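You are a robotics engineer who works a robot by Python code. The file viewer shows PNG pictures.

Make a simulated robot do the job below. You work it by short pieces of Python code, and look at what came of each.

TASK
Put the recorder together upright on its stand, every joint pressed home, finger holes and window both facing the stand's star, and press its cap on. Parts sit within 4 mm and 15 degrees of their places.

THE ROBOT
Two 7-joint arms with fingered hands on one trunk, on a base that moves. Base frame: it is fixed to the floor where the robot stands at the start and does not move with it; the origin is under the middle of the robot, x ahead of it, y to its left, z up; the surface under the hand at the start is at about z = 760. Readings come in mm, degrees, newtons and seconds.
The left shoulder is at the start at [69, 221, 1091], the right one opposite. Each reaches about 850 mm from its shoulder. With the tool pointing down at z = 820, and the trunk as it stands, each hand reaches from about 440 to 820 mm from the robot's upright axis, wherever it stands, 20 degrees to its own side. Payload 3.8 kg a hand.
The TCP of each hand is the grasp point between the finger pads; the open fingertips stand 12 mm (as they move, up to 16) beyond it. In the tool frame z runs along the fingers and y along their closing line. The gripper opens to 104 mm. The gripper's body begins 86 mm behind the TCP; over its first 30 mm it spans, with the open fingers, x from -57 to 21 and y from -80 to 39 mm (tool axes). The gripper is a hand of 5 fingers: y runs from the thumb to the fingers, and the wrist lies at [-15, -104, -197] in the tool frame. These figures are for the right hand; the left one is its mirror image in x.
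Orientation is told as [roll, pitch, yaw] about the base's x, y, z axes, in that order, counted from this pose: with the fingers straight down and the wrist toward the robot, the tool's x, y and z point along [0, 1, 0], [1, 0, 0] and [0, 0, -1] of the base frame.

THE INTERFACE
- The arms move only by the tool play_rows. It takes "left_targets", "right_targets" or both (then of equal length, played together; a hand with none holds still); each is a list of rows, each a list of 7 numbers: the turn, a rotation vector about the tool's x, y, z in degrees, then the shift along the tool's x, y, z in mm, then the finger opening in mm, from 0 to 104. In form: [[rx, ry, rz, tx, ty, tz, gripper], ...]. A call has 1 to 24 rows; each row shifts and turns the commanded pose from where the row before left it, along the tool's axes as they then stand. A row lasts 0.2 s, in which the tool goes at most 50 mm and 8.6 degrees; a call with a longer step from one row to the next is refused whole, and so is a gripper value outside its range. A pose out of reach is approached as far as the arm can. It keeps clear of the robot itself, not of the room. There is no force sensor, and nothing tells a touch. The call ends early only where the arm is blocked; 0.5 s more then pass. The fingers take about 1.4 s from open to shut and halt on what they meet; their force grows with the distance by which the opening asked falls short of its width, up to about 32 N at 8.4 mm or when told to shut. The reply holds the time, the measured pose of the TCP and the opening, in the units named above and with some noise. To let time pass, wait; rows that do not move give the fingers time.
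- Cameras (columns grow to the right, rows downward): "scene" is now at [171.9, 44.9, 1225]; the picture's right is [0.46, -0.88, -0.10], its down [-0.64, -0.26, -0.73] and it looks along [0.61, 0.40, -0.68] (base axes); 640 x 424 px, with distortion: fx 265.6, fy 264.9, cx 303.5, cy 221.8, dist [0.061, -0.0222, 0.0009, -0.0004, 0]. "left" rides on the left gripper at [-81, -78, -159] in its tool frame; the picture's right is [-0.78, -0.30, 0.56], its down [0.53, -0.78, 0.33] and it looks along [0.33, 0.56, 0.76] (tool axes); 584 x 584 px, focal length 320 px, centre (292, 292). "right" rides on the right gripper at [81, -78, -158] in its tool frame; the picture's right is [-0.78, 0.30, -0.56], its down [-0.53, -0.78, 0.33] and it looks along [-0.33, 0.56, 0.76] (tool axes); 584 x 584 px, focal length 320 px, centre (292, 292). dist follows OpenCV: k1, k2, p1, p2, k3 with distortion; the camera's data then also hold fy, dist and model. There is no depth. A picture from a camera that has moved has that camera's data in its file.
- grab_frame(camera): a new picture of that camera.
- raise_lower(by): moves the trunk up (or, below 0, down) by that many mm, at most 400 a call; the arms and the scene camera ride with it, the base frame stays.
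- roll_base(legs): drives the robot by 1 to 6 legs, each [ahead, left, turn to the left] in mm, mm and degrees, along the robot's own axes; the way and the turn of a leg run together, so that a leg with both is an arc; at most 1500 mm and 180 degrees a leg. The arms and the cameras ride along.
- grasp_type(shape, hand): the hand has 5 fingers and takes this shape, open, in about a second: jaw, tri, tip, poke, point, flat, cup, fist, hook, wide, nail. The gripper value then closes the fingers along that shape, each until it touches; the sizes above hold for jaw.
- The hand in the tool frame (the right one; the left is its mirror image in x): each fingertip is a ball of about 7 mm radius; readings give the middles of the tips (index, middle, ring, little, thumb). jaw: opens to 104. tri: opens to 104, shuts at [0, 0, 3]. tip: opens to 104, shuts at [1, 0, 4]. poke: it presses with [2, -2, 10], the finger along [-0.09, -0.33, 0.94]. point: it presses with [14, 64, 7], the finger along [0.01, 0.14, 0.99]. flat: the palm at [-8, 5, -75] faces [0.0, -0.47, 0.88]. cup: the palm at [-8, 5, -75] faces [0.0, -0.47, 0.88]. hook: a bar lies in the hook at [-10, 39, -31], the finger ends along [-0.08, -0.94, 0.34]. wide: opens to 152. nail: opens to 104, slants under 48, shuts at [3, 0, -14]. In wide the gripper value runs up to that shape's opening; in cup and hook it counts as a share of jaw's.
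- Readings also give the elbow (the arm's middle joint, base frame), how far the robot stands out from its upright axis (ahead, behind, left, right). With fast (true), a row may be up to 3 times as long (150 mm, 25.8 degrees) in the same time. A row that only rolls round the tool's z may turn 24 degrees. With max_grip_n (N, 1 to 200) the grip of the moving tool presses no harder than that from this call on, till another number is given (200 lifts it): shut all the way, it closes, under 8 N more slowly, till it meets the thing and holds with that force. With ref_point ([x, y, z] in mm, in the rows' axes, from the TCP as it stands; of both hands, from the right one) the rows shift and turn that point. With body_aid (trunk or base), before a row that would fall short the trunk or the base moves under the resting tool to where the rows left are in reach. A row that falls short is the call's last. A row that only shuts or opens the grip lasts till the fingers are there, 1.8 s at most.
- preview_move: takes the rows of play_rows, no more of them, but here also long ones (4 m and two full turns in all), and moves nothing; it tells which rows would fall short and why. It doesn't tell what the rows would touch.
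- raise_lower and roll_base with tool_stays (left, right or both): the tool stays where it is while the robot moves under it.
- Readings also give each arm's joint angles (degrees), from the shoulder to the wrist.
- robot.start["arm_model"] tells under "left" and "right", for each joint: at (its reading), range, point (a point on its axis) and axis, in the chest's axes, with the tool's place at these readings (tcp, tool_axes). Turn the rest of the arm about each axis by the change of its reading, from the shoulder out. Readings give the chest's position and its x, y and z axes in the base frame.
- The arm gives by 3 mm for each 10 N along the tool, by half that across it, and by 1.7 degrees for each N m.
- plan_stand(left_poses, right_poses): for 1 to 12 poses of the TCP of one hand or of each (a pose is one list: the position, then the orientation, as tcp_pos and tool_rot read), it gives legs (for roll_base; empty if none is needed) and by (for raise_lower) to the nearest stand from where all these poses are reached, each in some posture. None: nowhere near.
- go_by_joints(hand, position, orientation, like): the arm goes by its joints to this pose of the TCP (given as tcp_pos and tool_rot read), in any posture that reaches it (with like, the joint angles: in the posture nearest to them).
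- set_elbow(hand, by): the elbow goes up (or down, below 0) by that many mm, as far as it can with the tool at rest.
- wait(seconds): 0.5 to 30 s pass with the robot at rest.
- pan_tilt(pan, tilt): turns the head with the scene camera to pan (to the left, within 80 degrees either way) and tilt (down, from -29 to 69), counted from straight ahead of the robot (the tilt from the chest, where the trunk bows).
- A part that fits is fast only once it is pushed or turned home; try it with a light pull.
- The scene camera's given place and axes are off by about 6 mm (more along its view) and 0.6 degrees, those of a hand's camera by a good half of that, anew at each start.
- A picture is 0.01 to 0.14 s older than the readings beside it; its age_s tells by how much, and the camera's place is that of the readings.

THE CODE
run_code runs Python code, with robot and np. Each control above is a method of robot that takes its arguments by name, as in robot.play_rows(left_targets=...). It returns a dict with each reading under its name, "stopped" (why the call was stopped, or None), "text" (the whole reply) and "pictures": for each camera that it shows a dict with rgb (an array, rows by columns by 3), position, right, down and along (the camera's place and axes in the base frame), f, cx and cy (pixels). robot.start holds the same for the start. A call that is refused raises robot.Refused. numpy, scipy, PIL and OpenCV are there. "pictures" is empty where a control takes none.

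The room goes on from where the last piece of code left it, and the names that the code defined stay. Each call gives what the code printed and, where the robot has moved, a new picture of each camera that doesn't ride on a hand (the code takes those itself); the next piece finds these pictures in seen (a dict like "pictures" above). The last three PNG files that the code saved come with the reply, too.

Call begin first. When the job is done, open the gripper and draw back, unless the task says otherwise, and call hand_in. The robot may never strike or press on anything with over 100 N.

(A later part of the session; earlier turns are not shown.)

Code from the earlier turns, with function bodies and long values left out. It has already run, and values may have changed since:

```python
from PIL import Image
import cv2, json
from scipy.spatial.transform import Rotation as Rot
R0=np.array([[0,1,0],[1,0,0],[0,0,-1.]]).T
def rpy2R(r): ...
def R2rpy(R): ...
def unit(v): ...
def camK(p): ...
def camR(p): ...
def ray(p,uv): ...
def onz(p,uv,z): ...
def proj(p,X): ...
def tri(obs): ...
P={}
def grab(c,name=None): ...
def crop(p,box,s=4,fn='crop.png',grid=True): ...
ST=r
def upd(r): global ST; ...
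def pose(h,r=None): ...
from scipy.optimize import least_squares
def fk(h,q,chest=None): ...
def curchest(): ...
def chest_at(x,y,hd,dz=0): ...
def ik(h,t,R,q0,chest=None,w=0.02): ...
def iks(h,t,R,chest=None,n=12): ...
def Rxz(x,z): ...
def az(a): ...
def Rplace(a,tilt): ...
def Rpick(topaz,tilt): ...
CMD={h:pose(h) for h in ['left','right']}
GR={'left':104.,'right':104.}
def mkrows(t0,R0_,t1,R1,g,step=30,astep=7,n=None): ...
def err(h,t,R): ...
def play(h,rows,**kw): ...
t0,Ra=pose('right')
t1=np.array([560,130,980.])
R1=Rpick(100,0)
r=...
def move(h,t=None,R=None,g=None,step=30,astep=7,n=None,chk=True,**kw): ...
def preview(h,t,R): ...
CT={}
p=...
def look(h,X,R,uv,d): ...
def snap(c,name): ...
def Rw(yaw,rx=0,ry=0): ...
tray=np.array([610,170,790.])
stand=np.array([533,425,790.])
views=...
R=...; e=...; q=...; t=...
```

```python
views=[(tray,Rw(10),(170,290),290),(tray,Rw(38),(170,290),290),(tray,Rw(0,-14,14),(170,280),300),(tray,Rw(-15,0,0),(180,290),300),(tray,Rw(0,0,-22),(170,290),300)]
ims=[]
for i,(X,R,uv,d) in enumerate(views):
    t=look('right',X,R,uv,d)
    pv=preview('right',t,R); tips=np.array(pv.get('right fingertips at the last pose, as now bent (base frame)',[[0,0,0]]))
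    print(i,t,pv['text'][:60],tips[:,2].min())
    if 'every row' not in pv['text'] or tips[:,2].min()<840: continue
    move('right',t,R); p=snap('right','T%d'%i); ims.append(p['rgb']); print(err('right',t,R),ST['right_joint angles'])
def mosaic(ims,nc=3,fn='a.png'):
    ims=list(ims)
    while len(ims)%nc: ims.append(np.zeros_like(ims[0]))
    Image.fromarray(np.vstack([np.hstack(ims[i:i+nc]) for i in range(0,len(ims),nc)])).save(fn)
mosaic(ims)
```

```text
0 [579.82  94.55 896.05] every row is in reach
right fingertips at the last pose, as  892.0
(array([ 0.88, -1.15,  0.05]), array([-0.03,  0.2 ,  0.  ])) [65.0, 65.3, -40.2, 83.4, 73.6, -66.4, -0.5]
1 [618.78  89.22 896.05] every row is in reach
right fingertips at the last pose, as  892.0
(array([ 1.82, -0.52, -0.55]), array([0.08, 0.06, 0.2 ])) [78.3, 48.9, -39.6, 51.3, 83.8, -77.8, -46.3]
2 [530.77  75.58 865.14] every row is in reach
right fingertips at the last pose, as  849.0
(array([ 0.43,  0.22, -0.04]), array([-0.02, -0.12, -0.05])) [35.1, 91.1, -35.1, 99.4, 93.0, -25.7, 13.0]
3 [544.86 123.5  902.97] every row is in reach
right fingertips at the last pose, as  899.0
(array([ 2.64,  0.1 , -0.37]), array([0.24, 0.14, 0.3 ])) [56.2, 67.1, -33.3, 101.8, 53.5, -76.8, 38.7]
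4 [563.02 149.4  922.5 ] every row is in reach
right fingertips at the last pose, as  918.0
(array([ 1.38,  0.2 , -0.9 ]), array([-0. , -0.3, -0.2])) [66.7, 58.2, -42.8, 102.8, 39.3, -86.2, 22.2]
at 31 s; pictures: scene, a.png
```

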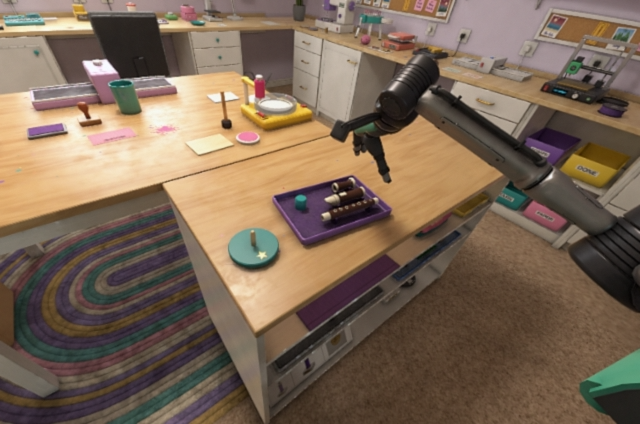

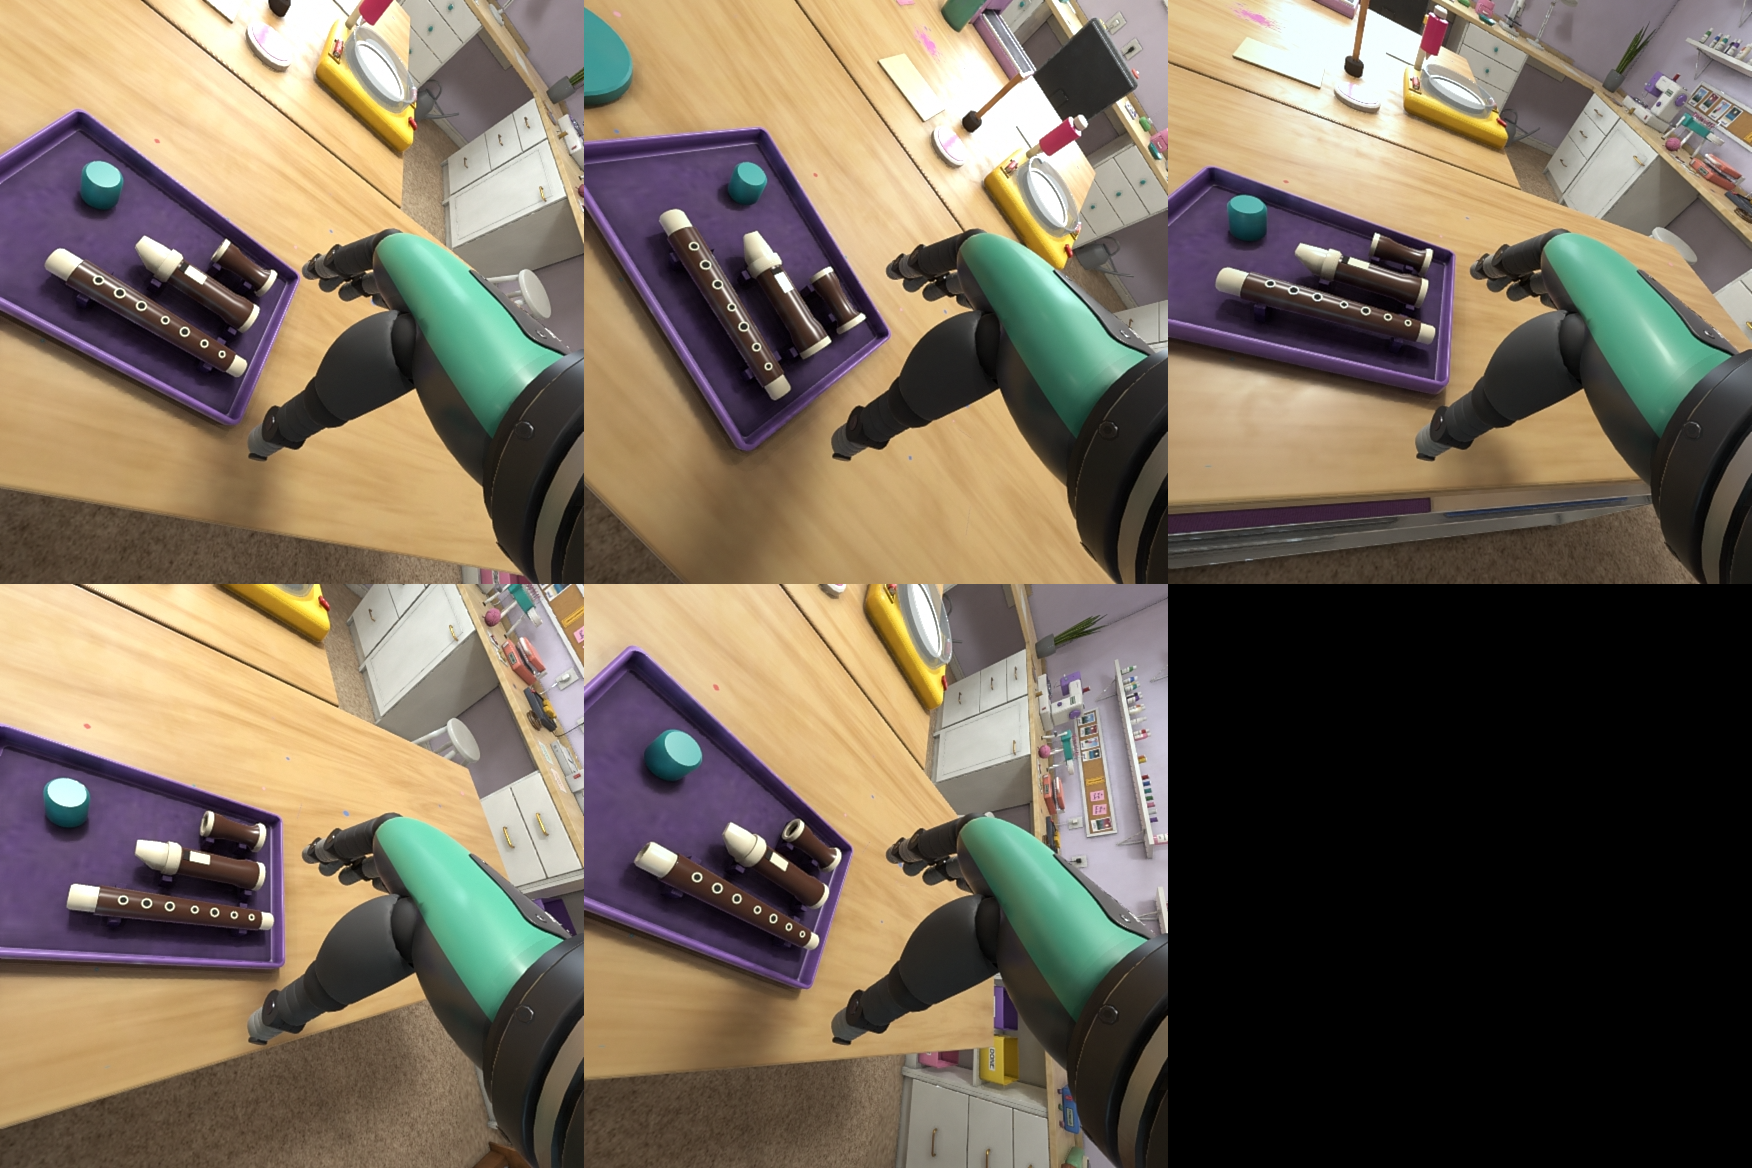

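```python
TIPK='right fingertips at the last pose, as now bent (base frame)'
move('right',[540,250,930],Rw(10))
views=[(stand,Rw(10,0,0),(190,290),300),(stand,Rw(40,10,10),(190,290),290),(stand,Rw(30,-10,25),(200,290),310)]
ims=[]
for i,(X,R,uv,d) in enumerate(views):
    t=look('right',X,R,uv,d)
    pv=preview('right',t,R); tips=np.array(pv.get(TIPK,[[0,0,0]]))
    print(i,t,pv['text'][:60],tips[:,2].min())
    if 'every row' not in pv['text'] or tips[:,2].min()<845: continue
    move('right',t,R); p=snap('right','S%d'%i); ims.append(p['rgb']); print(err('right',t,R),ST['right_joint angles'])
mosaic(ims)
print(preview('right',[533,425,920],Rplace(17,25))['text'])
```

```text
0 [488.56 361.63 900.56] every row is in reach
right fingertips at the last pose, as  897.0
(array([0.74, 1.07, 0.44]), array([-0.06, -0.21,  0.2 ])) [61.6, 49.1, -43.8, 121.4, 47.2, -87.2, 43.2]
1 [555.8  348.15 887.54] every row is in reach
right fingertips at the last pose, as  872.0
(array([ 0.7 ,  0.65, -1.24]), array([ 0.27, -0.09, -0.08])) [71.4, 37.2, -42.9, 83.0, 74.4, -86.1, -5.3]
2 [504.6  309.24 864.61] every row is in reach
right fingertips at the last pose, as  854.0
(array([ 1.3 ,  0.56, -1.61]), array([-0.02, -0.28,  0.04])) [37.7, 59.3, -23.5, 105.6, 88.9, -55.7, 1.6]
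every row is in reach
right fingertips at the last pose, as now bent (base frame): [[556.0, 372.0, 925.0], [550.0, 369.0, 909.0], [540.0, 366.0, 895.0], [516.0, 361.0, 890.0], [518.0, 482.0, 920.0]]
at 38 s; pictures: scene, a.png
```

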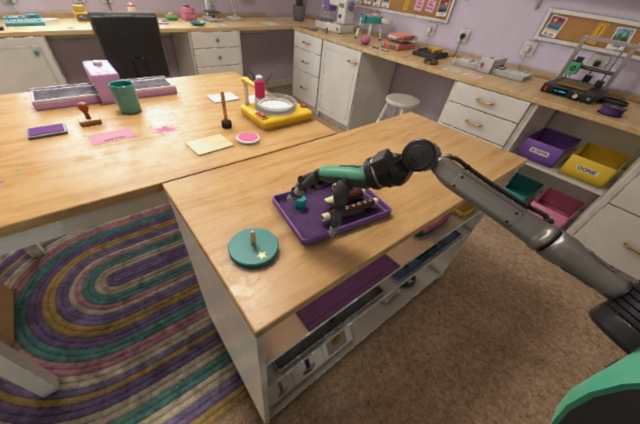

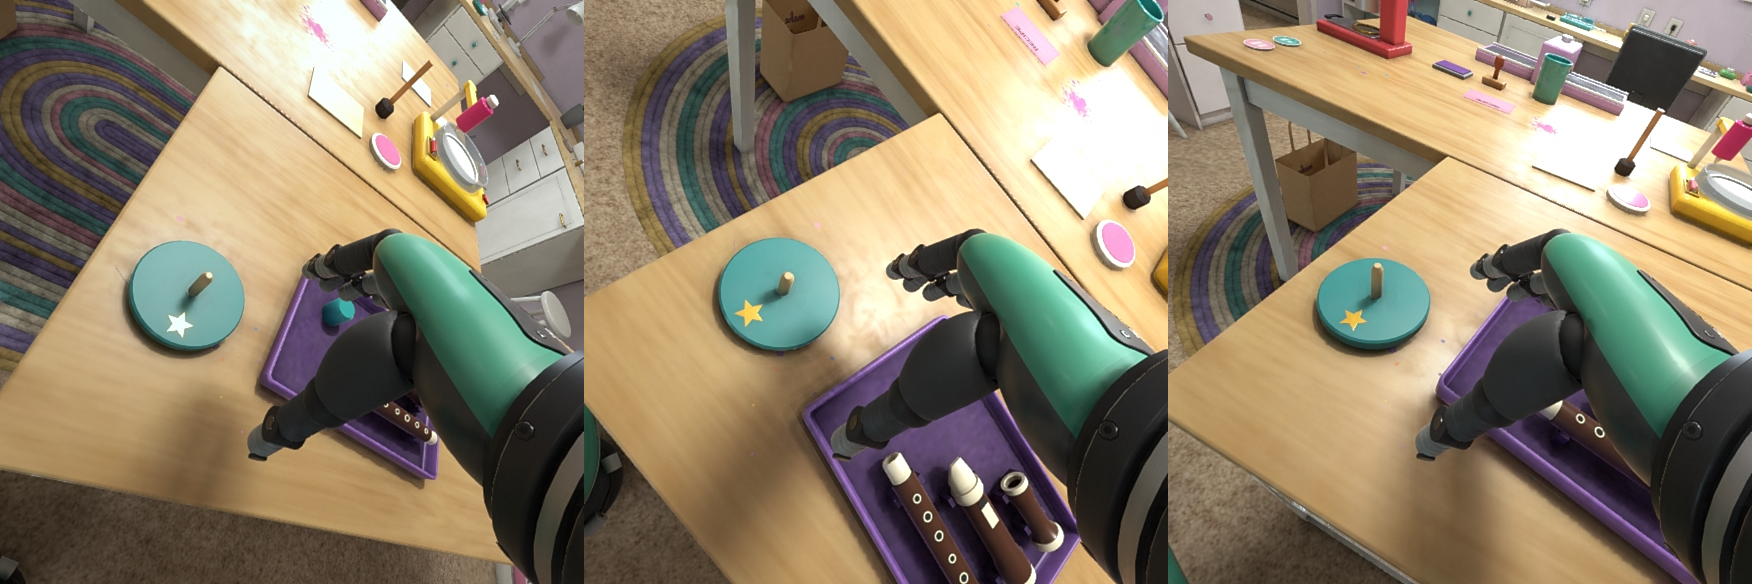

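```python
ims=[]
for i,(t,R) in enumerate([([510,400,910],Rplace(20,35)),([500,410,880],Rplace(17,25)),([500,410,900],Rplace(17,0))]):
    pv=preview('right',t,R); tips=np.array(pv.get(TIPK,[[0,0,0]]))
    print(i,t,pv['text'][:60],tips[:,2].min())
    if 'every row' not in pv['text'] or tips[:,2].min()<835: continue
    move('right',t,R); p=snap('right','U%d'%i); ims.append(p['rgb']); print(err('right',np.array(t),R),ST['right_joint angles'],ST['right_elbow'])
mosaic(ims)
```

```text
0 [510, 400, 910] every row is in reach
right fingertips at the last pose, as  886.0
(array([1.7, 0.4, 0.9]), array([ 0.03, -0.09,  0.1 ])) [26.5, 12.3, -34.6, 127.9, -33.1, -94.5, 113.3] [130.2, 247.3, 817.4]
1 [500, 410, 880] every row is in reach
right fingertips at the last pose, as  849.0
(array([2.1, 0. , 1. ]), array([ 0.15, -0.16, -0.1 ])) [19.2, 14.9, -40.1, 125.6, -45.2, -85.4, 130.1] [93.7, 239.1, 811.0]
2 [500, 410, 900] every row is in reach
right fingertips at the last pose, as  857.0
(array([2.9, 0.7, 0.3]), array([ 0.03, -0.1 , -0.1 ])) [15.1, 20.3, -43.8, 120.5, -66.4, -71.4, 161.5] [69.2, 212.1, 810.7]
at 45 s; pictures: scene, a.png
```

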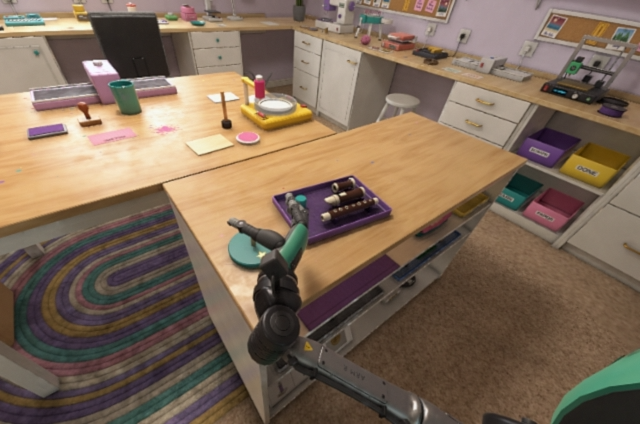

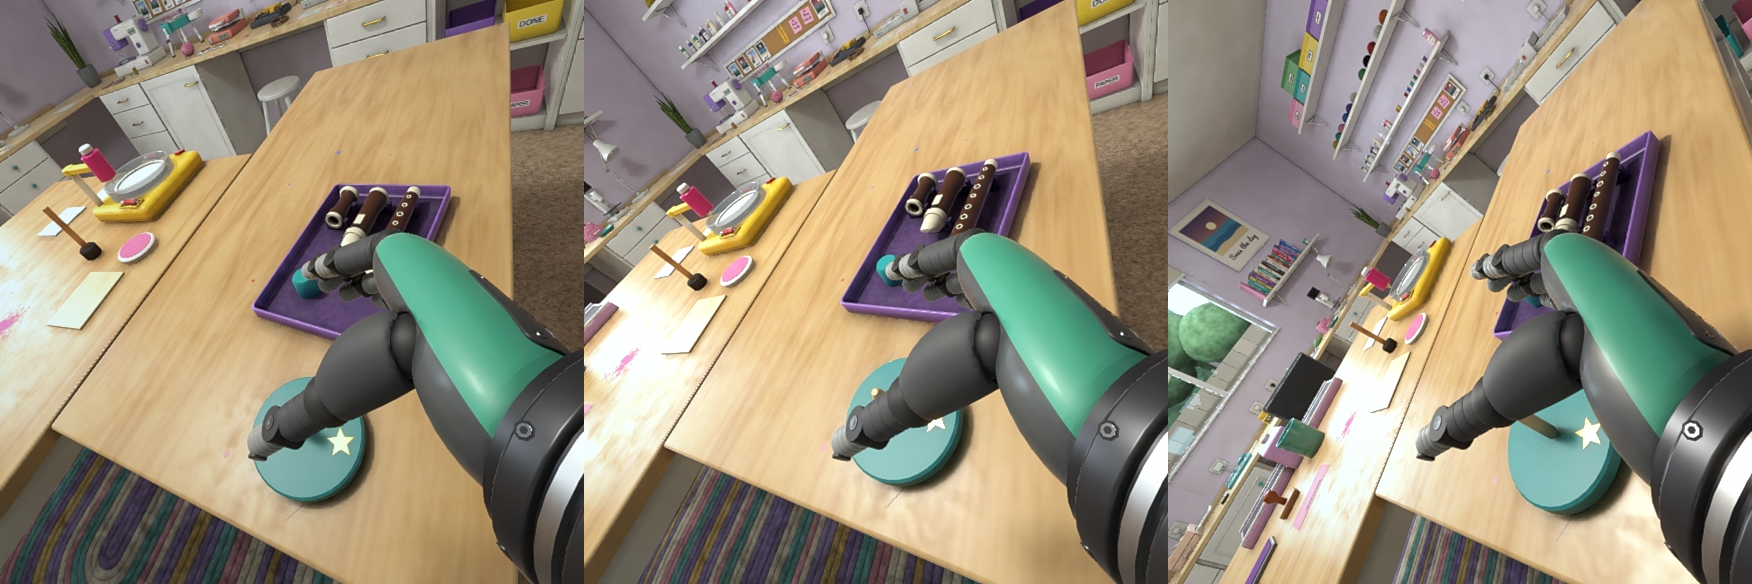

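```python
from scipy.sparse import lil_matrix
import itertools
hm=np.full((584,584),255,np.uint8)
cv2.fillPoly(hm,[np.array([(295,250),(385,220),(440,235),(555,340),(584,340),(584,584),(495,584),(475,490),(410,405),(280,470),(240,465),(240,425),(310,365),(340,310),(295,290)],np.int32)],0)
sift=cv2.SIFT_create(contrastThreshold=0.012)
def feats(p,mask):
    g=cv2.cvtColor(p['rgb'],cv2.COLOR_RGB2GRAY)
    k,d=sift.detectAndCompute(g,mask); d=np.sqrt(d/d.sum(1,keepdims=True))
    return np.array([a.pt for a in k])-0.25,d.astype(np.float32)
def rays(p,uv):
    n=cv2.undistortPoints(np.array(uv,float).reshape(-1,1,2),camK(p),np.array(p.get('dist',np.zeros(5)),float))[:,0]
    return np.c_[n,np.ones(len(n))]
def match(pa,pb,thr=0.02):
    (ka,da),(kb,db)=pa['F'],pb['F']
    m=cv2.BFMatcher().knnMatch(da,db,k=2); m=[a for a,b in m if a.distance<0.78*b.distance]
    if len(m)<5: return np.zeros((0,2)),np.zeros((0,2))
    ua=ka[[a.queryIdx for a in m]];ub=kb[[a.trainIdx for a in m]]
    ra=rays(pa,ua)@camR(pa).T;rb=rays(pb,ub)@camR(pb).T
    ra/=np.linalg.norm(ra,axis=1,keepdims=True);rb/=np.linalg.norm(rb,axis=1,keepdims=True)
    b=unit(pb['position']-pa['position']); n=np.cross(b,ra); n/=np.linalg.norm(n,axis=1,keepdims=True)
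    ok=np.abs((n*rb).sum(1))<thr+8/np.linalg.norm(pb['position']-pa['position'])*0.3
    return ua[ok],ub[ok]
names=['T0','T1','T2','T3','T4','S0','S1','S2','U0','U1','U2']
for n in names:
    P[n]['F']=feats(P[n],hm)
    t,R=pose('right',P[n]['st']); print(n,len(P[n]['F'][0]),R.T@(P[n]['position']-t), np.degrees(Rot.from_matrix(CT['right'][1].T@R.T@camR(P[n])).as_rotvec()))
MM={}
for a,b in itertools.combinations(names,2):
    ua,ub=match(P[a],P[b])
    if len(ua)>=10: MM[a,b]=(ua,ub)
print({k:len(v[0]) for k,v in MM.items()})
```

```text
T0 1489 [  82.09  -79.09 -156.22] [0.05 0.14 0.11]
T1 1102 [  81.01  -78.35 -156.96] [0.02 0.18 0.1 ]
T2 1748 [  80.67  -77.24 -157.38] [0.08 0.12 0.26]
T3 1866 [  80.23  -79.03 -155.25] [-0.    0.14  0.23]
T4 1702 [  79.82  -79.06 -157.81] [ 0.1  -0.01  0.  ]
S0 2317 [  81.27  -77.14 -158.21] [0.07 0.12 0.22]
S1 2251 [  82.06  -77.24 -157.97] [-0.08  0.08  0.16]
S2 2254 [  81.05  -78.57 -159.18] [ 0.13 -0.01  0.18]
U0 1862 [  79.69  -77.13 -157.9 ] [-0.01  0.03  0.25]
U1 1947 [  80.94  -77.87 -159.71] [-0.06  0.21 -0.04]
U2 1594 [  79.98  -78.4  -160.2 ] [ 0.1  -0.02  0.08]
{('T0', 'T1'): 152, ('T0', 'T2'): 118, ('T0', 'T3'): 184, ('T0', 'T4'): 90, ('T0', 'S0'): 199, ('T0', 'S1'): 20, ('T0', 'S2'): 12, ('T0', 'U0'): 72, ('T0', 'U1'): 82, ('T0', 'U2'): 13, ('T1', 'T2'): 77, ('T1', 'T3'): 34, ('T1', 'T4'): 26, ('T1', 'S0'): 32, ('T1', 'S1'): 12, ('T1', 'S2'): 35, ('T1', 'U0'): 13, ('T1', 'U1'): 18, ('T2', 'T3'): 66, ('T2', 'T4'): 74, ('T2', 'S0'): 56, ('T2', 'S2'): 25, ('T2', 'U0'): 83, ('T2', 'U1'): 122, ('T2', 'U2'): 59, ('T3', 'T4'): 329, ('T3', 'S0'): 66, ('T3', 'S1'): 27, ('T3', 'U0'): 123, ('T3', 'U1'): 52, ('T3', 'U2'): 12, ('T4', 'S0'): 27, ('T4', 'S1'): 30, ('T4', 'S2'): 21, ('T4', 'U0'): 164, ('T4', 'U1'): 139, ('T4', 'U2'):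 86, ('S0', 'S1'): 49, ('S0', 'S2'): 21, ('S0', 'U0'): 263, ('S0', 'U1'): 219, ('S0', 'U2'): 58, ('S1', 'S2'): 185, ('S1', 'U0'): 26, ('S2', 'U0'): 12, ('S2', 'U1'): 26, ('S2', 'U2'): 30, ('U0', 'U1'): 346, ('U0', 'U2'): 95, ('U1', 'U2'): 214}
at 45 s; pictures: none, as the robot has not moved
```

```python
CN={'right':(np.array([81,-78,-158.]),None)}
Cs=[];cs=[]
for n in names:
    t,R=pose('right',P[n]['st']); cs.append(R.T@(P[n]['position']-t)); Cs.append(R.T@camR(P[n]))
cm=np.mean(cs,0);Cm=Rot.from_matrix(Cs).mean().as_matrix();print(cm,Cm.T)
CT['right']=(cm,Cm)
def epi(o1,R1,o2,R2,na,nb):
    # sampson-like angular error in px
    ra=na@R1.T;rb=nb@R2.T
    ra=ra/np.linalg.norm(ra,axis=1,keepdims=True);rb=rb/np.linalg.norm(rb,axis=1,keepdims=True)
    b=unit(o2-o1); ca=np.cross(b,ra);cb=np.cross(b,rb)
    return 320*(ca*rb).sum(1)/np.sqrt((ca**2).sum(1)+(cb**2).sum(1)+1e-9)
NN={k:(rays(P[k[0]],v[0]),rays(P[k[1]],v[1])) for k,v in MM.items()}
def base_pose(n,mode):
    if mode=='cam': return np.array(P[n]['position']),camR(P[n])
    t,R=pose('right',P[n]['st']); return t+R@cm,R@Cm
def fit(mode,free):
    B={n:base_pose(n,mode) for n in names}
    def poses(x):
        out={}
        for i,n in enumerate(names):
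            o,R=B[n]; o=o+R@x[:3]; R=R@Rot.from_rotvec(np.radians(x[3:6])).as_matrix()
            if free: y=x[6+6*i:12+6*i]; o=o+y[:3];R=Rot.from_rotvec(np.radians(y[3:])).as_matrix()@R
            out[n]=(o,R)
        return out
    def f(x):
        ps=poses(x); r=[epi(*ps[a],*ps[b],*NN[a,b])/0.4 for a,b in NN]
        return np.concatenate(r)
    def F(x):
        r=f(x); r=np.sign(r)*np.sqrt(np.log1p(r**2))
        pr=[x[:3]/3,x[3:6]/0.4]
        if free: pr.append((x[6:].reshape(-1,6)/np.array([1,1,1,.12,.12,.12])).ravel())
        return np.concatenate([r]+pr)
    s=least_squares(F,np.zeros(6+6*len(names)*free))
    print(mode,free,'med px',np.median(np.abs(f(s.x)))*0.4,'x',s.x[:6])
    if free: print(s.x[6:].reshape(-1,6))
    return s.x,poses(s.x)
for mode in ['cam','tcp']:
    fit(mode,False); xs,ps=fit(mode,True)
```

```text
[  80.8   -78.1  -157.89] [[-0.78  0.3  -0.56]
 [-0.53 -0.78  0.33]
 [-0.33  0.56  0.76]]
cam False med px 0.4275843548411768 x [ -4.47   1.79 -14.37  -0.43  -0.12   0.04]
cam True med px 0.15681536043504693 x [-3.74  2.37 -9.13 -0.38 -0.12 -0.02]
[[ 0.33 -0.01  0.4  -0.   -0.09  0.05]
 [-0.8   0.27 -0.22  0.08  0.03  0.01]
 [-0.73  0.1  -0.43 -0.02  0.1   0.03]
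 [ 0.86  0.55  1.68 -0.05 -0.04 -0.  ]
 [ 0.81  0.35 -0.06 -0.02  0.04 -0.02]
 [-0.74 -0.25 -0.76  0.01  0.01 -0.07]
 [ 0.53 -0.83  0.27  0.03  0.04  0.06]
 [-0.56 -0.09 -0.49 -0.1  -0.04  0.01]
 [-0.02 -0.29  0.49 -0.04  0.05  0.05]
 [ 0.58  0.32 -1.28  0.13 -0.11 -0.04]
 [-0.27 -0.11  0.39  0.02  0.03 -0.03]]
tcp False med px 0.3465919438679439 x [ -3.86   1.13 -10.19  -0.43  -0.09  -0.14]
tcp True med px 0.15635631864786534 x [-3.46  1.42 -8.65 -0.38 -0.11 -0.09]
[[-0.56  0.87 -0.61 -0.04 -0.12  0.07]
 [-0.44 -0.42 -0.47  0.03 -0.02  0.01]
 [ 0.35 -0.05 -0.32  0.05  0.02 -0.04]
 [ 0.05  0.71 -0.3  -0.07 -0.09 -0.11]
 [ 0.06 -0.33  0.71 -0.02  0.13  0.13]
 [ 0.38 -0.09 -0.21  0.04 -0.05 -0.12]
 [ 0.79  0.07  0.77 -0.09  0.11 -0.01]
 [-0.54 -0.86  0.67  0.02 -0.01  0.05]
 [ 0.65 -0.54 -0.22  0.05 -0.02  0.02]
 [ 0.29  0.39 -0.12  0.04  0.09  0.04]
 [-1.03  0.24  0.13 -0.06 -0.07  0.01]]
at 45 s; pictures: none, as the robot has not moved
```

```python
def build_tracks(MM,ps,inl=1.2):
    par={}
    def fnd(a):
        while par.setdefault(a,a)!=a:
            par[a]=par[par[a]];a=par[a]
        return a
    for (a,b),(ua,ub) in MM.items():
        e=np.abs(epi(*ps[a],*ps[b],rays(P[a],ua),rays(P[b],ub)))
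        for u,v in zip(ua[e<inl],ub[e<inl]):
            par[fnd((a,round(u[0],2),round(u[1],2)))]=fnd((b,round(v[0],2),round(v[1],2)))
    T={}
    for k in list(par): T.setdefault(fnd(k),[]).append(k)
    out=[]
    for tr in T.values():
        if len(set(a[0] for a in tr))!=len(tr): continue
        A=np.zeros((3,3));bb=np.zeros(3)
        for n,u,v in tr:
            o,R=ps[n];d=unit(R@rays(P[n],[(u,v)])[0]);M=np.eye(3)-np.outer(d,d);A+=M;bb+=M@o
        X=np.linalg.solve(A+1e-9*np.eye(3),bb); ok=True
        for n,u,v in tr:
            o,R=ps[n];c=R.T@(X-o)
            if c[2]<100 or c[2]>6000 or np.linalg.norm(c[:2]/c[2]-rays(P[n],[(u,v)])[0][:2])*320>2.5: ok=False
        if ok: out.append((X,tr))
    return out
TR=build_tracks(MM,ps);print(len(TR),np.bincount([len(t[1]) for t in TR]), sum(np.linalg.norm(t[0]-tray)<400 for t in TR))
def BA(names,TR,B,grp,sig_in=(3,1,1,0.01),sig_pose=(0.7,0.1),iters=25,sig_m=(4,0.4),verbose=True):
    # B: base poses; grp: name->camera index. params: per cam 10, per view 6; points eliminated by Schur
    ng=max(grp.values())+1; idx={n:i for i,n in enumerate(names)}
    vi=np.array([idx[o[0]] for X,tr in TR for o in tr]);pi=np.array([j for j,(X,tr) in enumerate(TR) for o in tr])
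    gi=np.array([grp[names[i]] for i in vi])
    nn=np.array([rays(P[o[0]],[o[1:]])[0][:2] for X,tr in TR for o in tr]); ff=np.array([P[names[i]]['f'] for i in vi])
    X=np.array([t[0] for t in TR]); npar=10*ng+6*len(names); x=np.zeros(npar)
    sig=np.r_[np.tile(np.r_[[sig_m[0]]*2,sig_m[0]*1.5,[sig_m[1]]*3,sig_in],ng),np.tile([sig_pose[0]]*3+[sig_pose[1]]*3,len(names))]
    def poses(x):
        O=[];Rs=[]
        for i,n in enumerate(names):
            o,R=B[n];m=x[10*grp[n]:];y=x[10*ng+6*i:]
            O.append(o+R@m[:3]+y[:3]);Rs.append(Rot.from_rotvec(np.radians(y[3:6])).as_matrix()@R@Rot.from_rotvec(np.radians(m[3:6])).as_matrix())
        return np.array(O),np.array(Rs)
    def res(x,X):
        O,Rs=poses(x); c=np.einsum('ni,nij->nj',X[pi]-O[vi],Rs[vi]); u=c[:,:2]/c[:,2:]
        I=x[:10*ng].reshape(ng,10)[gi,6:]
        return u*(1+I[:,3:4]*(u**2).sum(1,keepdims=True))*(ff+I[:,0])[:,None]+I[:,1:3]-nn*ff[:,None]
    for it in range(iters):
        r=res(x,X); w=1/(1+(r**2).sum(1)/0.5**2)/0.35**2
        Jc=np.stack([(res(x+np.eye(npar)[k]*1e-4,X)-r)/1e-4 for k in range(npar)],2)
        Jp=np.stack([(res(x,X+np.eye(3)[k]*1e-3)-r)/1e-3 for k in range(3)],2)
        Jw=(Jc*w[:,None,None]).reshape(-1,npar)
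        U=Jw.T@Jc.reshape(-1,npar)+np.diag(1/sig**2); gc=Jw.T@r.ravel()+x/sig**2
        V=np.zeros((len(X),3,3));W=np.zeros((len(X),npar,3));gp=np.zeros((len(X),3))
        np.add.at(V,pi,np.einsum('nia,nib,n->nab',Jp,Jp,w));np.add.at(W,pi,np.einsum('nia,nib,n->nab',Jc,Jp,w));np.add.at(gp,pi,np.einsum('nia,ni,n->na',Jp,r,w))
        Vi=np.linalg.inv(V+1e-5*np.eye(3));WV=W@Vi
        S=U-np.tensordot(WV,W,([0,2],[0,2]));dx=-np.linalg.solve(S,gc-np.einsum('pab,pb->a',WV,gp))
        X=X-np.einsum('pab,pb->pa',Vi,gp+np.einsum('pab,a->pb',W,dx));x=x+dx
    sd=np.sqrt(np.diag(np.linalg.inv(S)))
    if verbose:
        print('med',np.median(np.linalg.norm(res(x,X),axis=1)))
        for g in range(ng): print(' cam',g,np.round(x[10*g:10*g+9],2),round(x[10*g+9],4),'\n   sd',sd[10*g:10*g+10])
        print(' pose rms',np.sqrt((x[10*ng:].reshape(-1,6)**2).mean(0)))
    O,Rs=poses(x)
    return x,{n:(O[i],Rs[i]) for i,n in enumerate(names)},X
for mode in ['cam','tcp']:
    B={n:base_pose(n,mode) for n in names}
    for si in [(3,1,1,0.01),(1e-3,1,1,1e-5)]:
        x,ps2,X=BA(names,TR,B,{n:0 for n in names},sig_in=si,iters=12)
        near=X[(np.abs(X[:,2]-760)<10)&(np.linalg.norm(X-tray,axis=1)<600)];print(' table z',np.median(near[:,2]),len(near))
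```

```text
1756 [   0    0 1269  333  103   32   13    5    1] 332
med 0.13987458714421314
 cam 0 [ -4.48   1.93 -10.07  -0.33  -0.18  -0.04   0.01  -0.66  -0.61] 0.0002 
   sd [0.34 0.36 0.79 0.04 0.04 0.08 0.2  0.1  0.09 0.  ]
 pose rms [0.58 0.31 0.77 0.05 0.07 0.04]
 table z 759.9061972682418 233
med 0.1399689468372437
 cam 0 [ -4.48   1.93 -10.11  -0.33  -0.18  -0.04  -0.    -0.66  -0.61] 0.0 
   sd [0.34 0.36 0.77 0.04 0.04 0.08 0.   0.09 0.09 0.  ]
 pose rms [0.58 0.31 0.77 0.05 0.07 0.03]
 table z 760.003519250822 233
med 0.13941951943338526
 cam 0 [-4.02  1.   -9.54 -0.34 -0.17 -0.11  0.02 -0.58 -0.57] 0.0004 
   sd [0.34 0.36 0.79 0.04 0.04 0.08 0.2  0.1  0.09 0.  ]
 pose rms [0.52 0.42 0.49 0.05 0.09 0.07]
 table z 760.5852597974921 231
med 0.13923083788113194
 cam 0 [-4.03  0.99 -9.62 -0.34 -0.17 -0.11 -0.   -0.59 -0.56] 0.0 
   sd [0.34 0.36 0.77 0.04 0.04 0.08 0.   0.09 0.09 0.  ]
 pose rms [0.53 0.42 0.5  0.05 0.09 0.07]
 table z 760.6922576686868 231
at 45 s; pictures: none, as the robot has not moved
```

```python
def avg_pose(p):
    h=p['cam']; o1,R1=np.array(p['position']),camR(p)
    if h=='scene': return o1,R1
    t,R=pose(h,p['st']); o2,R2=t+R@CT[h][0],R@CT[h][1]
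    return (o1+o2)/2,Rot.from_matrix([R1,R2]).mean().as_matrix()
B={n:avg_pose(P[n]) for n in names}
x,ps2,X=BA(names,TR,B,{n:0 for n in names},sig_in=(1e-3,1,1,1e-5),iters=12,sig_pose=(0.5,0.07))
MOUNT={'right':x[:10].copy()}
def mk(p,o,R):
    q=dict(p); q['position']=o;q['right'],q['down'],q['along']=R.T; m=MOUNT[p['cam']]
    q['cx']=p['cx']+m[7];q['cy']=p['cy']+m[8]; return q
def fix(p):
    o,R=avg_pose(p);m=MOUNT[p['cam']]
    return mk(p,o+R@m[:3],R@Rot.from_rotvec(np.radians(m[3:6])).as_matrix())
C={n:mk(P[n],*ps2[n]) for n in names}
def overlay(p,box,s,pts=(),lines=(),fn='crop.png',grid=True,gamma=1):
    q=dict(p); q['rgb']=(255*(p['rgb']/255.)**gamma).astype(np.uint8)
    a=crop(q,box,s,None,grid); f=lambda uv:np.round(((np.array(uv)-box[:2]+.5)*s-.5)*16).astype(np.int32)
    for X,col in pts: cv2.circle(a,tuple(int(v) for v in f(proj(p,X))),40,col,-1,cv2.LINE_AA,4)
    for L,col in lines: cv2.polylines(a,[f(proj(p,L))],False,col,1,cv2.LINE_AA,4)
    if fn: Image.fromarray(a).save(fn)
    return a
def ball(p,X,r):
    d=unit(X-p['position']);a=unit(np.cross(d,[0.1,0.2,1]));b=np.cross(d,a);th=np.linspace(0,2*np.pi,40)[:,None]
    return X+r*(np.cos(th)*a+np.sin(th)*b)
p=P['T0'];t,R=pose('right',p['st']);tips=np.array(p['st']['right_fingertips'])@R.T+t
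q=fix(p)
a=overlay(q,(230,230,400,480),4,lines=[(ball(q,X,7),(255,0,0)) for X in tips],gamma=0.7,fn=None)
b=overlay(p,(230,230,400,480),4,lines=[(ball(p,X,7),(255,0,0)) for X in tips],gamma=0.7,fn=None)
mosaic([a,b],2,'a.png')
crop(C['T0'],(30,150,310,400),5,'b.png')
crop(C['T4'],(40,130,290,390),5,'c.png')
```

```text
med 0.13956464867605178
 cam 0 [-4.27  1.46 -9.91 -0.33 -0.18 -0.08 -0.   -0.62 -0.59] 0.0 
   sd [0.26 0.27 0.58 0.03 0.03 0.06 0.   0.09 0.09 0.  ]
 pose rms [0.37 0.23 0.42 0.03 0.06 0.04]
at 45 s; pictures: a.png, b.png, c.png
```

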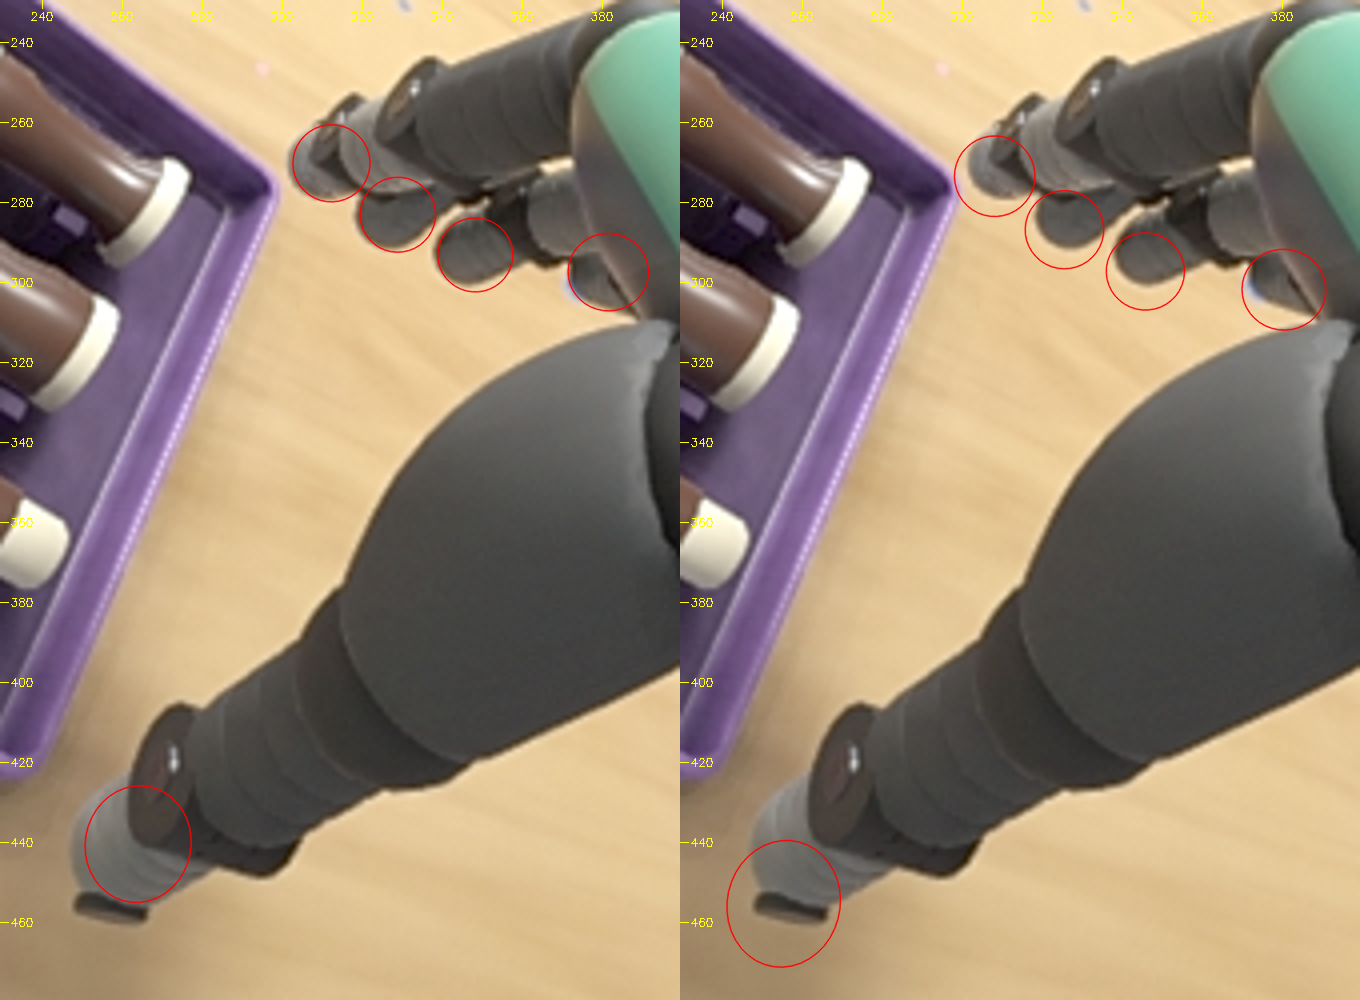

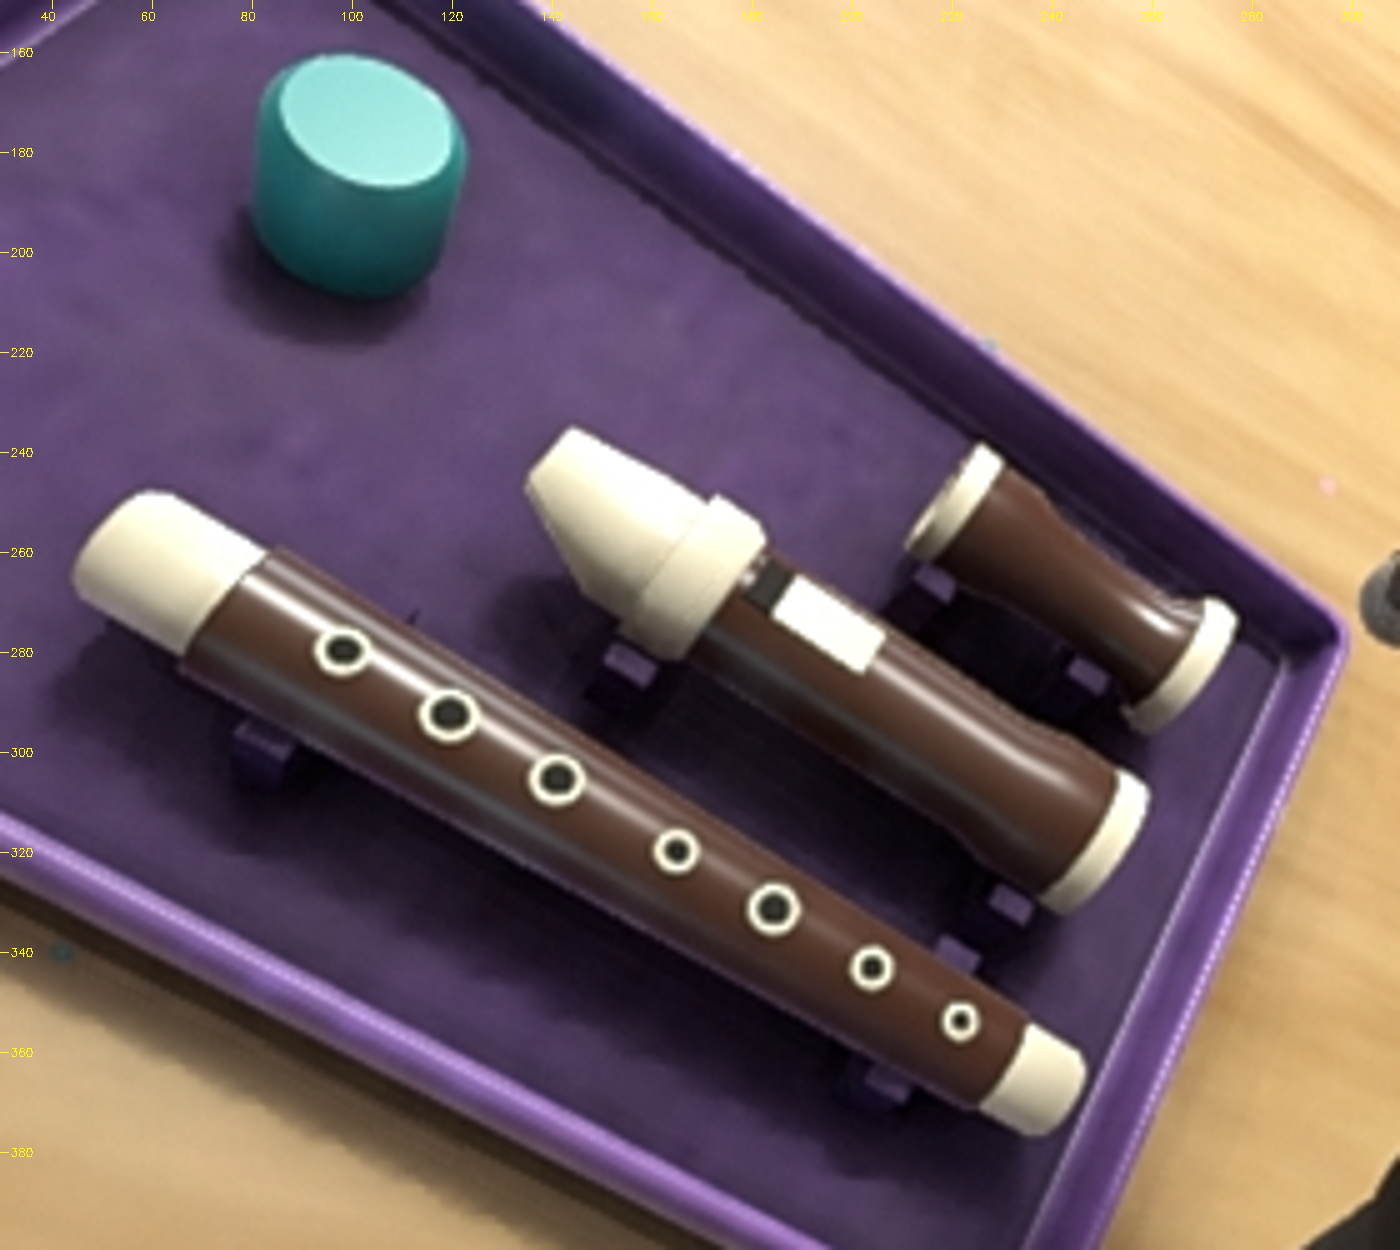

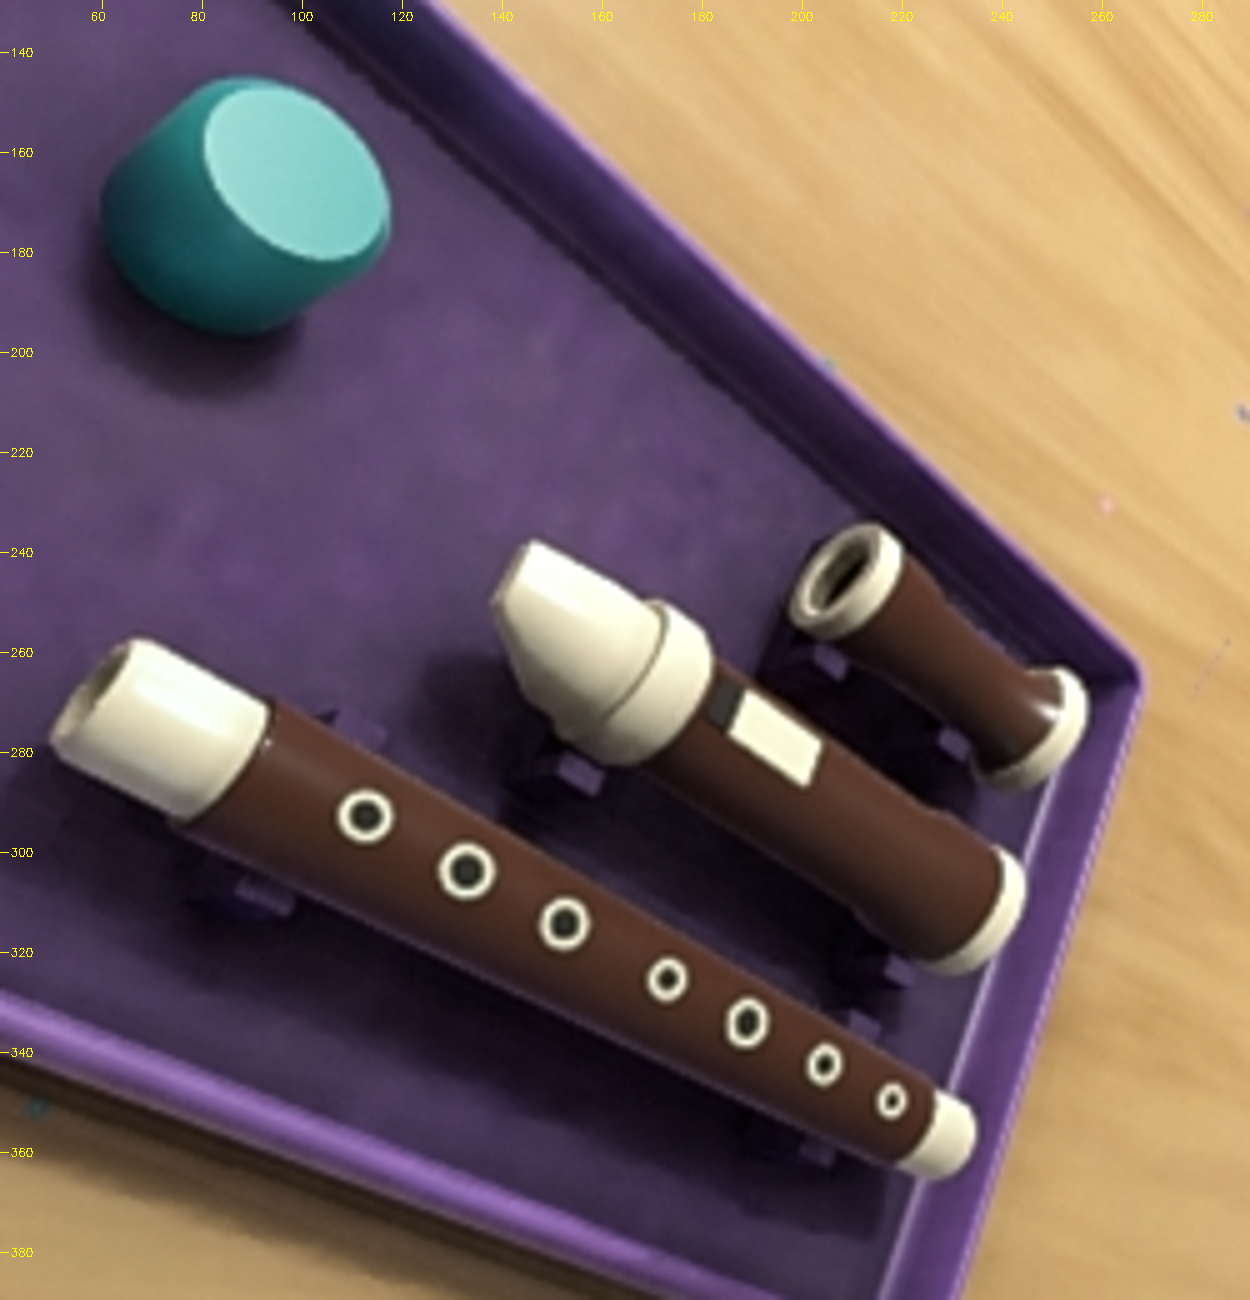

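```python
def blob(p,uv,r=3):
    g=cv2.cvtColor(p['rgb'],cv2.COLOR_RGB2GRAY).astype(float)
    # centre of bright ring via symmetric match
    best=None
    for du in np.arange(-2.5,2.6,0.25):
        for dv in np.arange(-2.5,2.6,0.25):
            pa=cv2.getRectSubPix(g.astype(np.float32),(2*r+1,2*r+1),(uv[0]+du,uv[1]+dv))
            s=((pa-pa[::-1,::-1])**2).mean()/pa.var()
            if best is None or s<best[0]: best=(s,uv[0]+du,uv[1]+dv)
    return best[1:]
h0=[(97.8,279.6),(119.4,292.6),(140.8,305.4),(164.8,319.6),(184.2,331.2),(203.8,343.2),(221.4,353.6)]
h4=[(112.8,292.6),(132.8,303.6),(152.5,314.2),(173,325.2),(189.2,334),(204.3,342.3),(217.8,349.5)]
HO=[]
for a,b in zip(h0,h4):
    X,e=tri([(C['T0'],a),(C['T4'],b)])
    ob=[(C[n],blob(C[n],proj(C[n],X),4)) for n in ['T0','T1','T2','T3','T4']]
    X,e=tri(ob);HO.append(X);print(X,np.abs(e).max())
HO=np.array(HO);d=HO[0]-HO[-1];print(np.degrees(np.arctan2(d[1],d[0])))
for nm,a,b in [('win1',(190.5,264.3),(189.8,267.3)),('win2',(184,273),(185,276.8)),('win3',(206.6,275.8),(204,277.8)),('win4',(201.8,284),(201,286.6)),
  ('cap',(102.6,173.6),(99,164)),('footTop',(220,250),(208,245)),('footBot',(267,283.5),(247,276)),('headBot',(251,319),(235,313)),('bodytop',(53,256.5),(58,267.5)),('bodybot',(242,369),(230,359)),('beak',(139.5,241),(142,244)),('traycorner',(297.5,276.5),(266.5,264.5))]:
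    print(nm,tri([(C['T0'],a),(C['T4'],b)]))
a=crop(C['S0'],(120,230,255,365),5,None);b=crop(C['S1'],(125,225,260,360),5,None);c=crop(C['S2'],(140,235,275,370),5,None);d=crop(C['U2'],(330,385,465,520),5,None)
mosaic([a,b,c,d],2)
```

```text
[568.22 216.89 797.35] 0.4
[570.67 200.01 797.08] 0.4
[573.27 182.15 796.82] 0.3
[576.23 161.31 796.57] 0.4
[578.88 143.46 796.16] 0.4
[581.6  124.57 796.07] 0.3
[584.2  106.68 795.77] 0.3
98.24927666859074
win1 (array([628.72, 177.5 , 798.37]), [array([-0.2,  0.2]), array([ 0.2, -0.2])])
win2 (array([618.34, 176.27, 797.85]), [array([-0.1,  0.2]), array([ 0.1, -0.2])])
win3 (array([630.17, 160.51, 799.46]), [array([-0.1,  0.1]), array([ 0.1, -0.1])])
win4 (array([620.61, 158.83, 799.88]), [array([-0.,  0.]), array([ 0., -0.])])
cap (array([641.14, 280.13, 795.76]), [array([ 0.1, -0.1]), array([-0.1,  0.1])])
footTop (array([671.12, 167.61, 784.98]), [array([-0.1,  0.1]), array([ 0.1, -0.1])])
footBot (array([678.  , 109.1 , 788.21]), [array([ 0.2, -0.2]), array([-0.2,  0.2])])
headBot (array([632.5 , 101.38, 788.05]), [array([-0.3,  0.4]), array([ 0.3, -0.3])])
bodytop (array([564.38, 251.84, 786.41]), [array([-0.3,  0.3]), array([ 0.3, -0.3])])
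bodybot (array([587.72,  81.75, 788.18]), [array([-0.1,  0.2]), array([ 0.1, -0.2])])
beak (array([616.7 , 220.7 , 793.13]), [array([-0. ,  0.1]), array([ 0.1, -0.1])])
traycorner (array([722.95,  82.05, 777.84]), [array([ 0., -0.]), array([-0.,  0.])])
at 45 s; pictures: a.png
```

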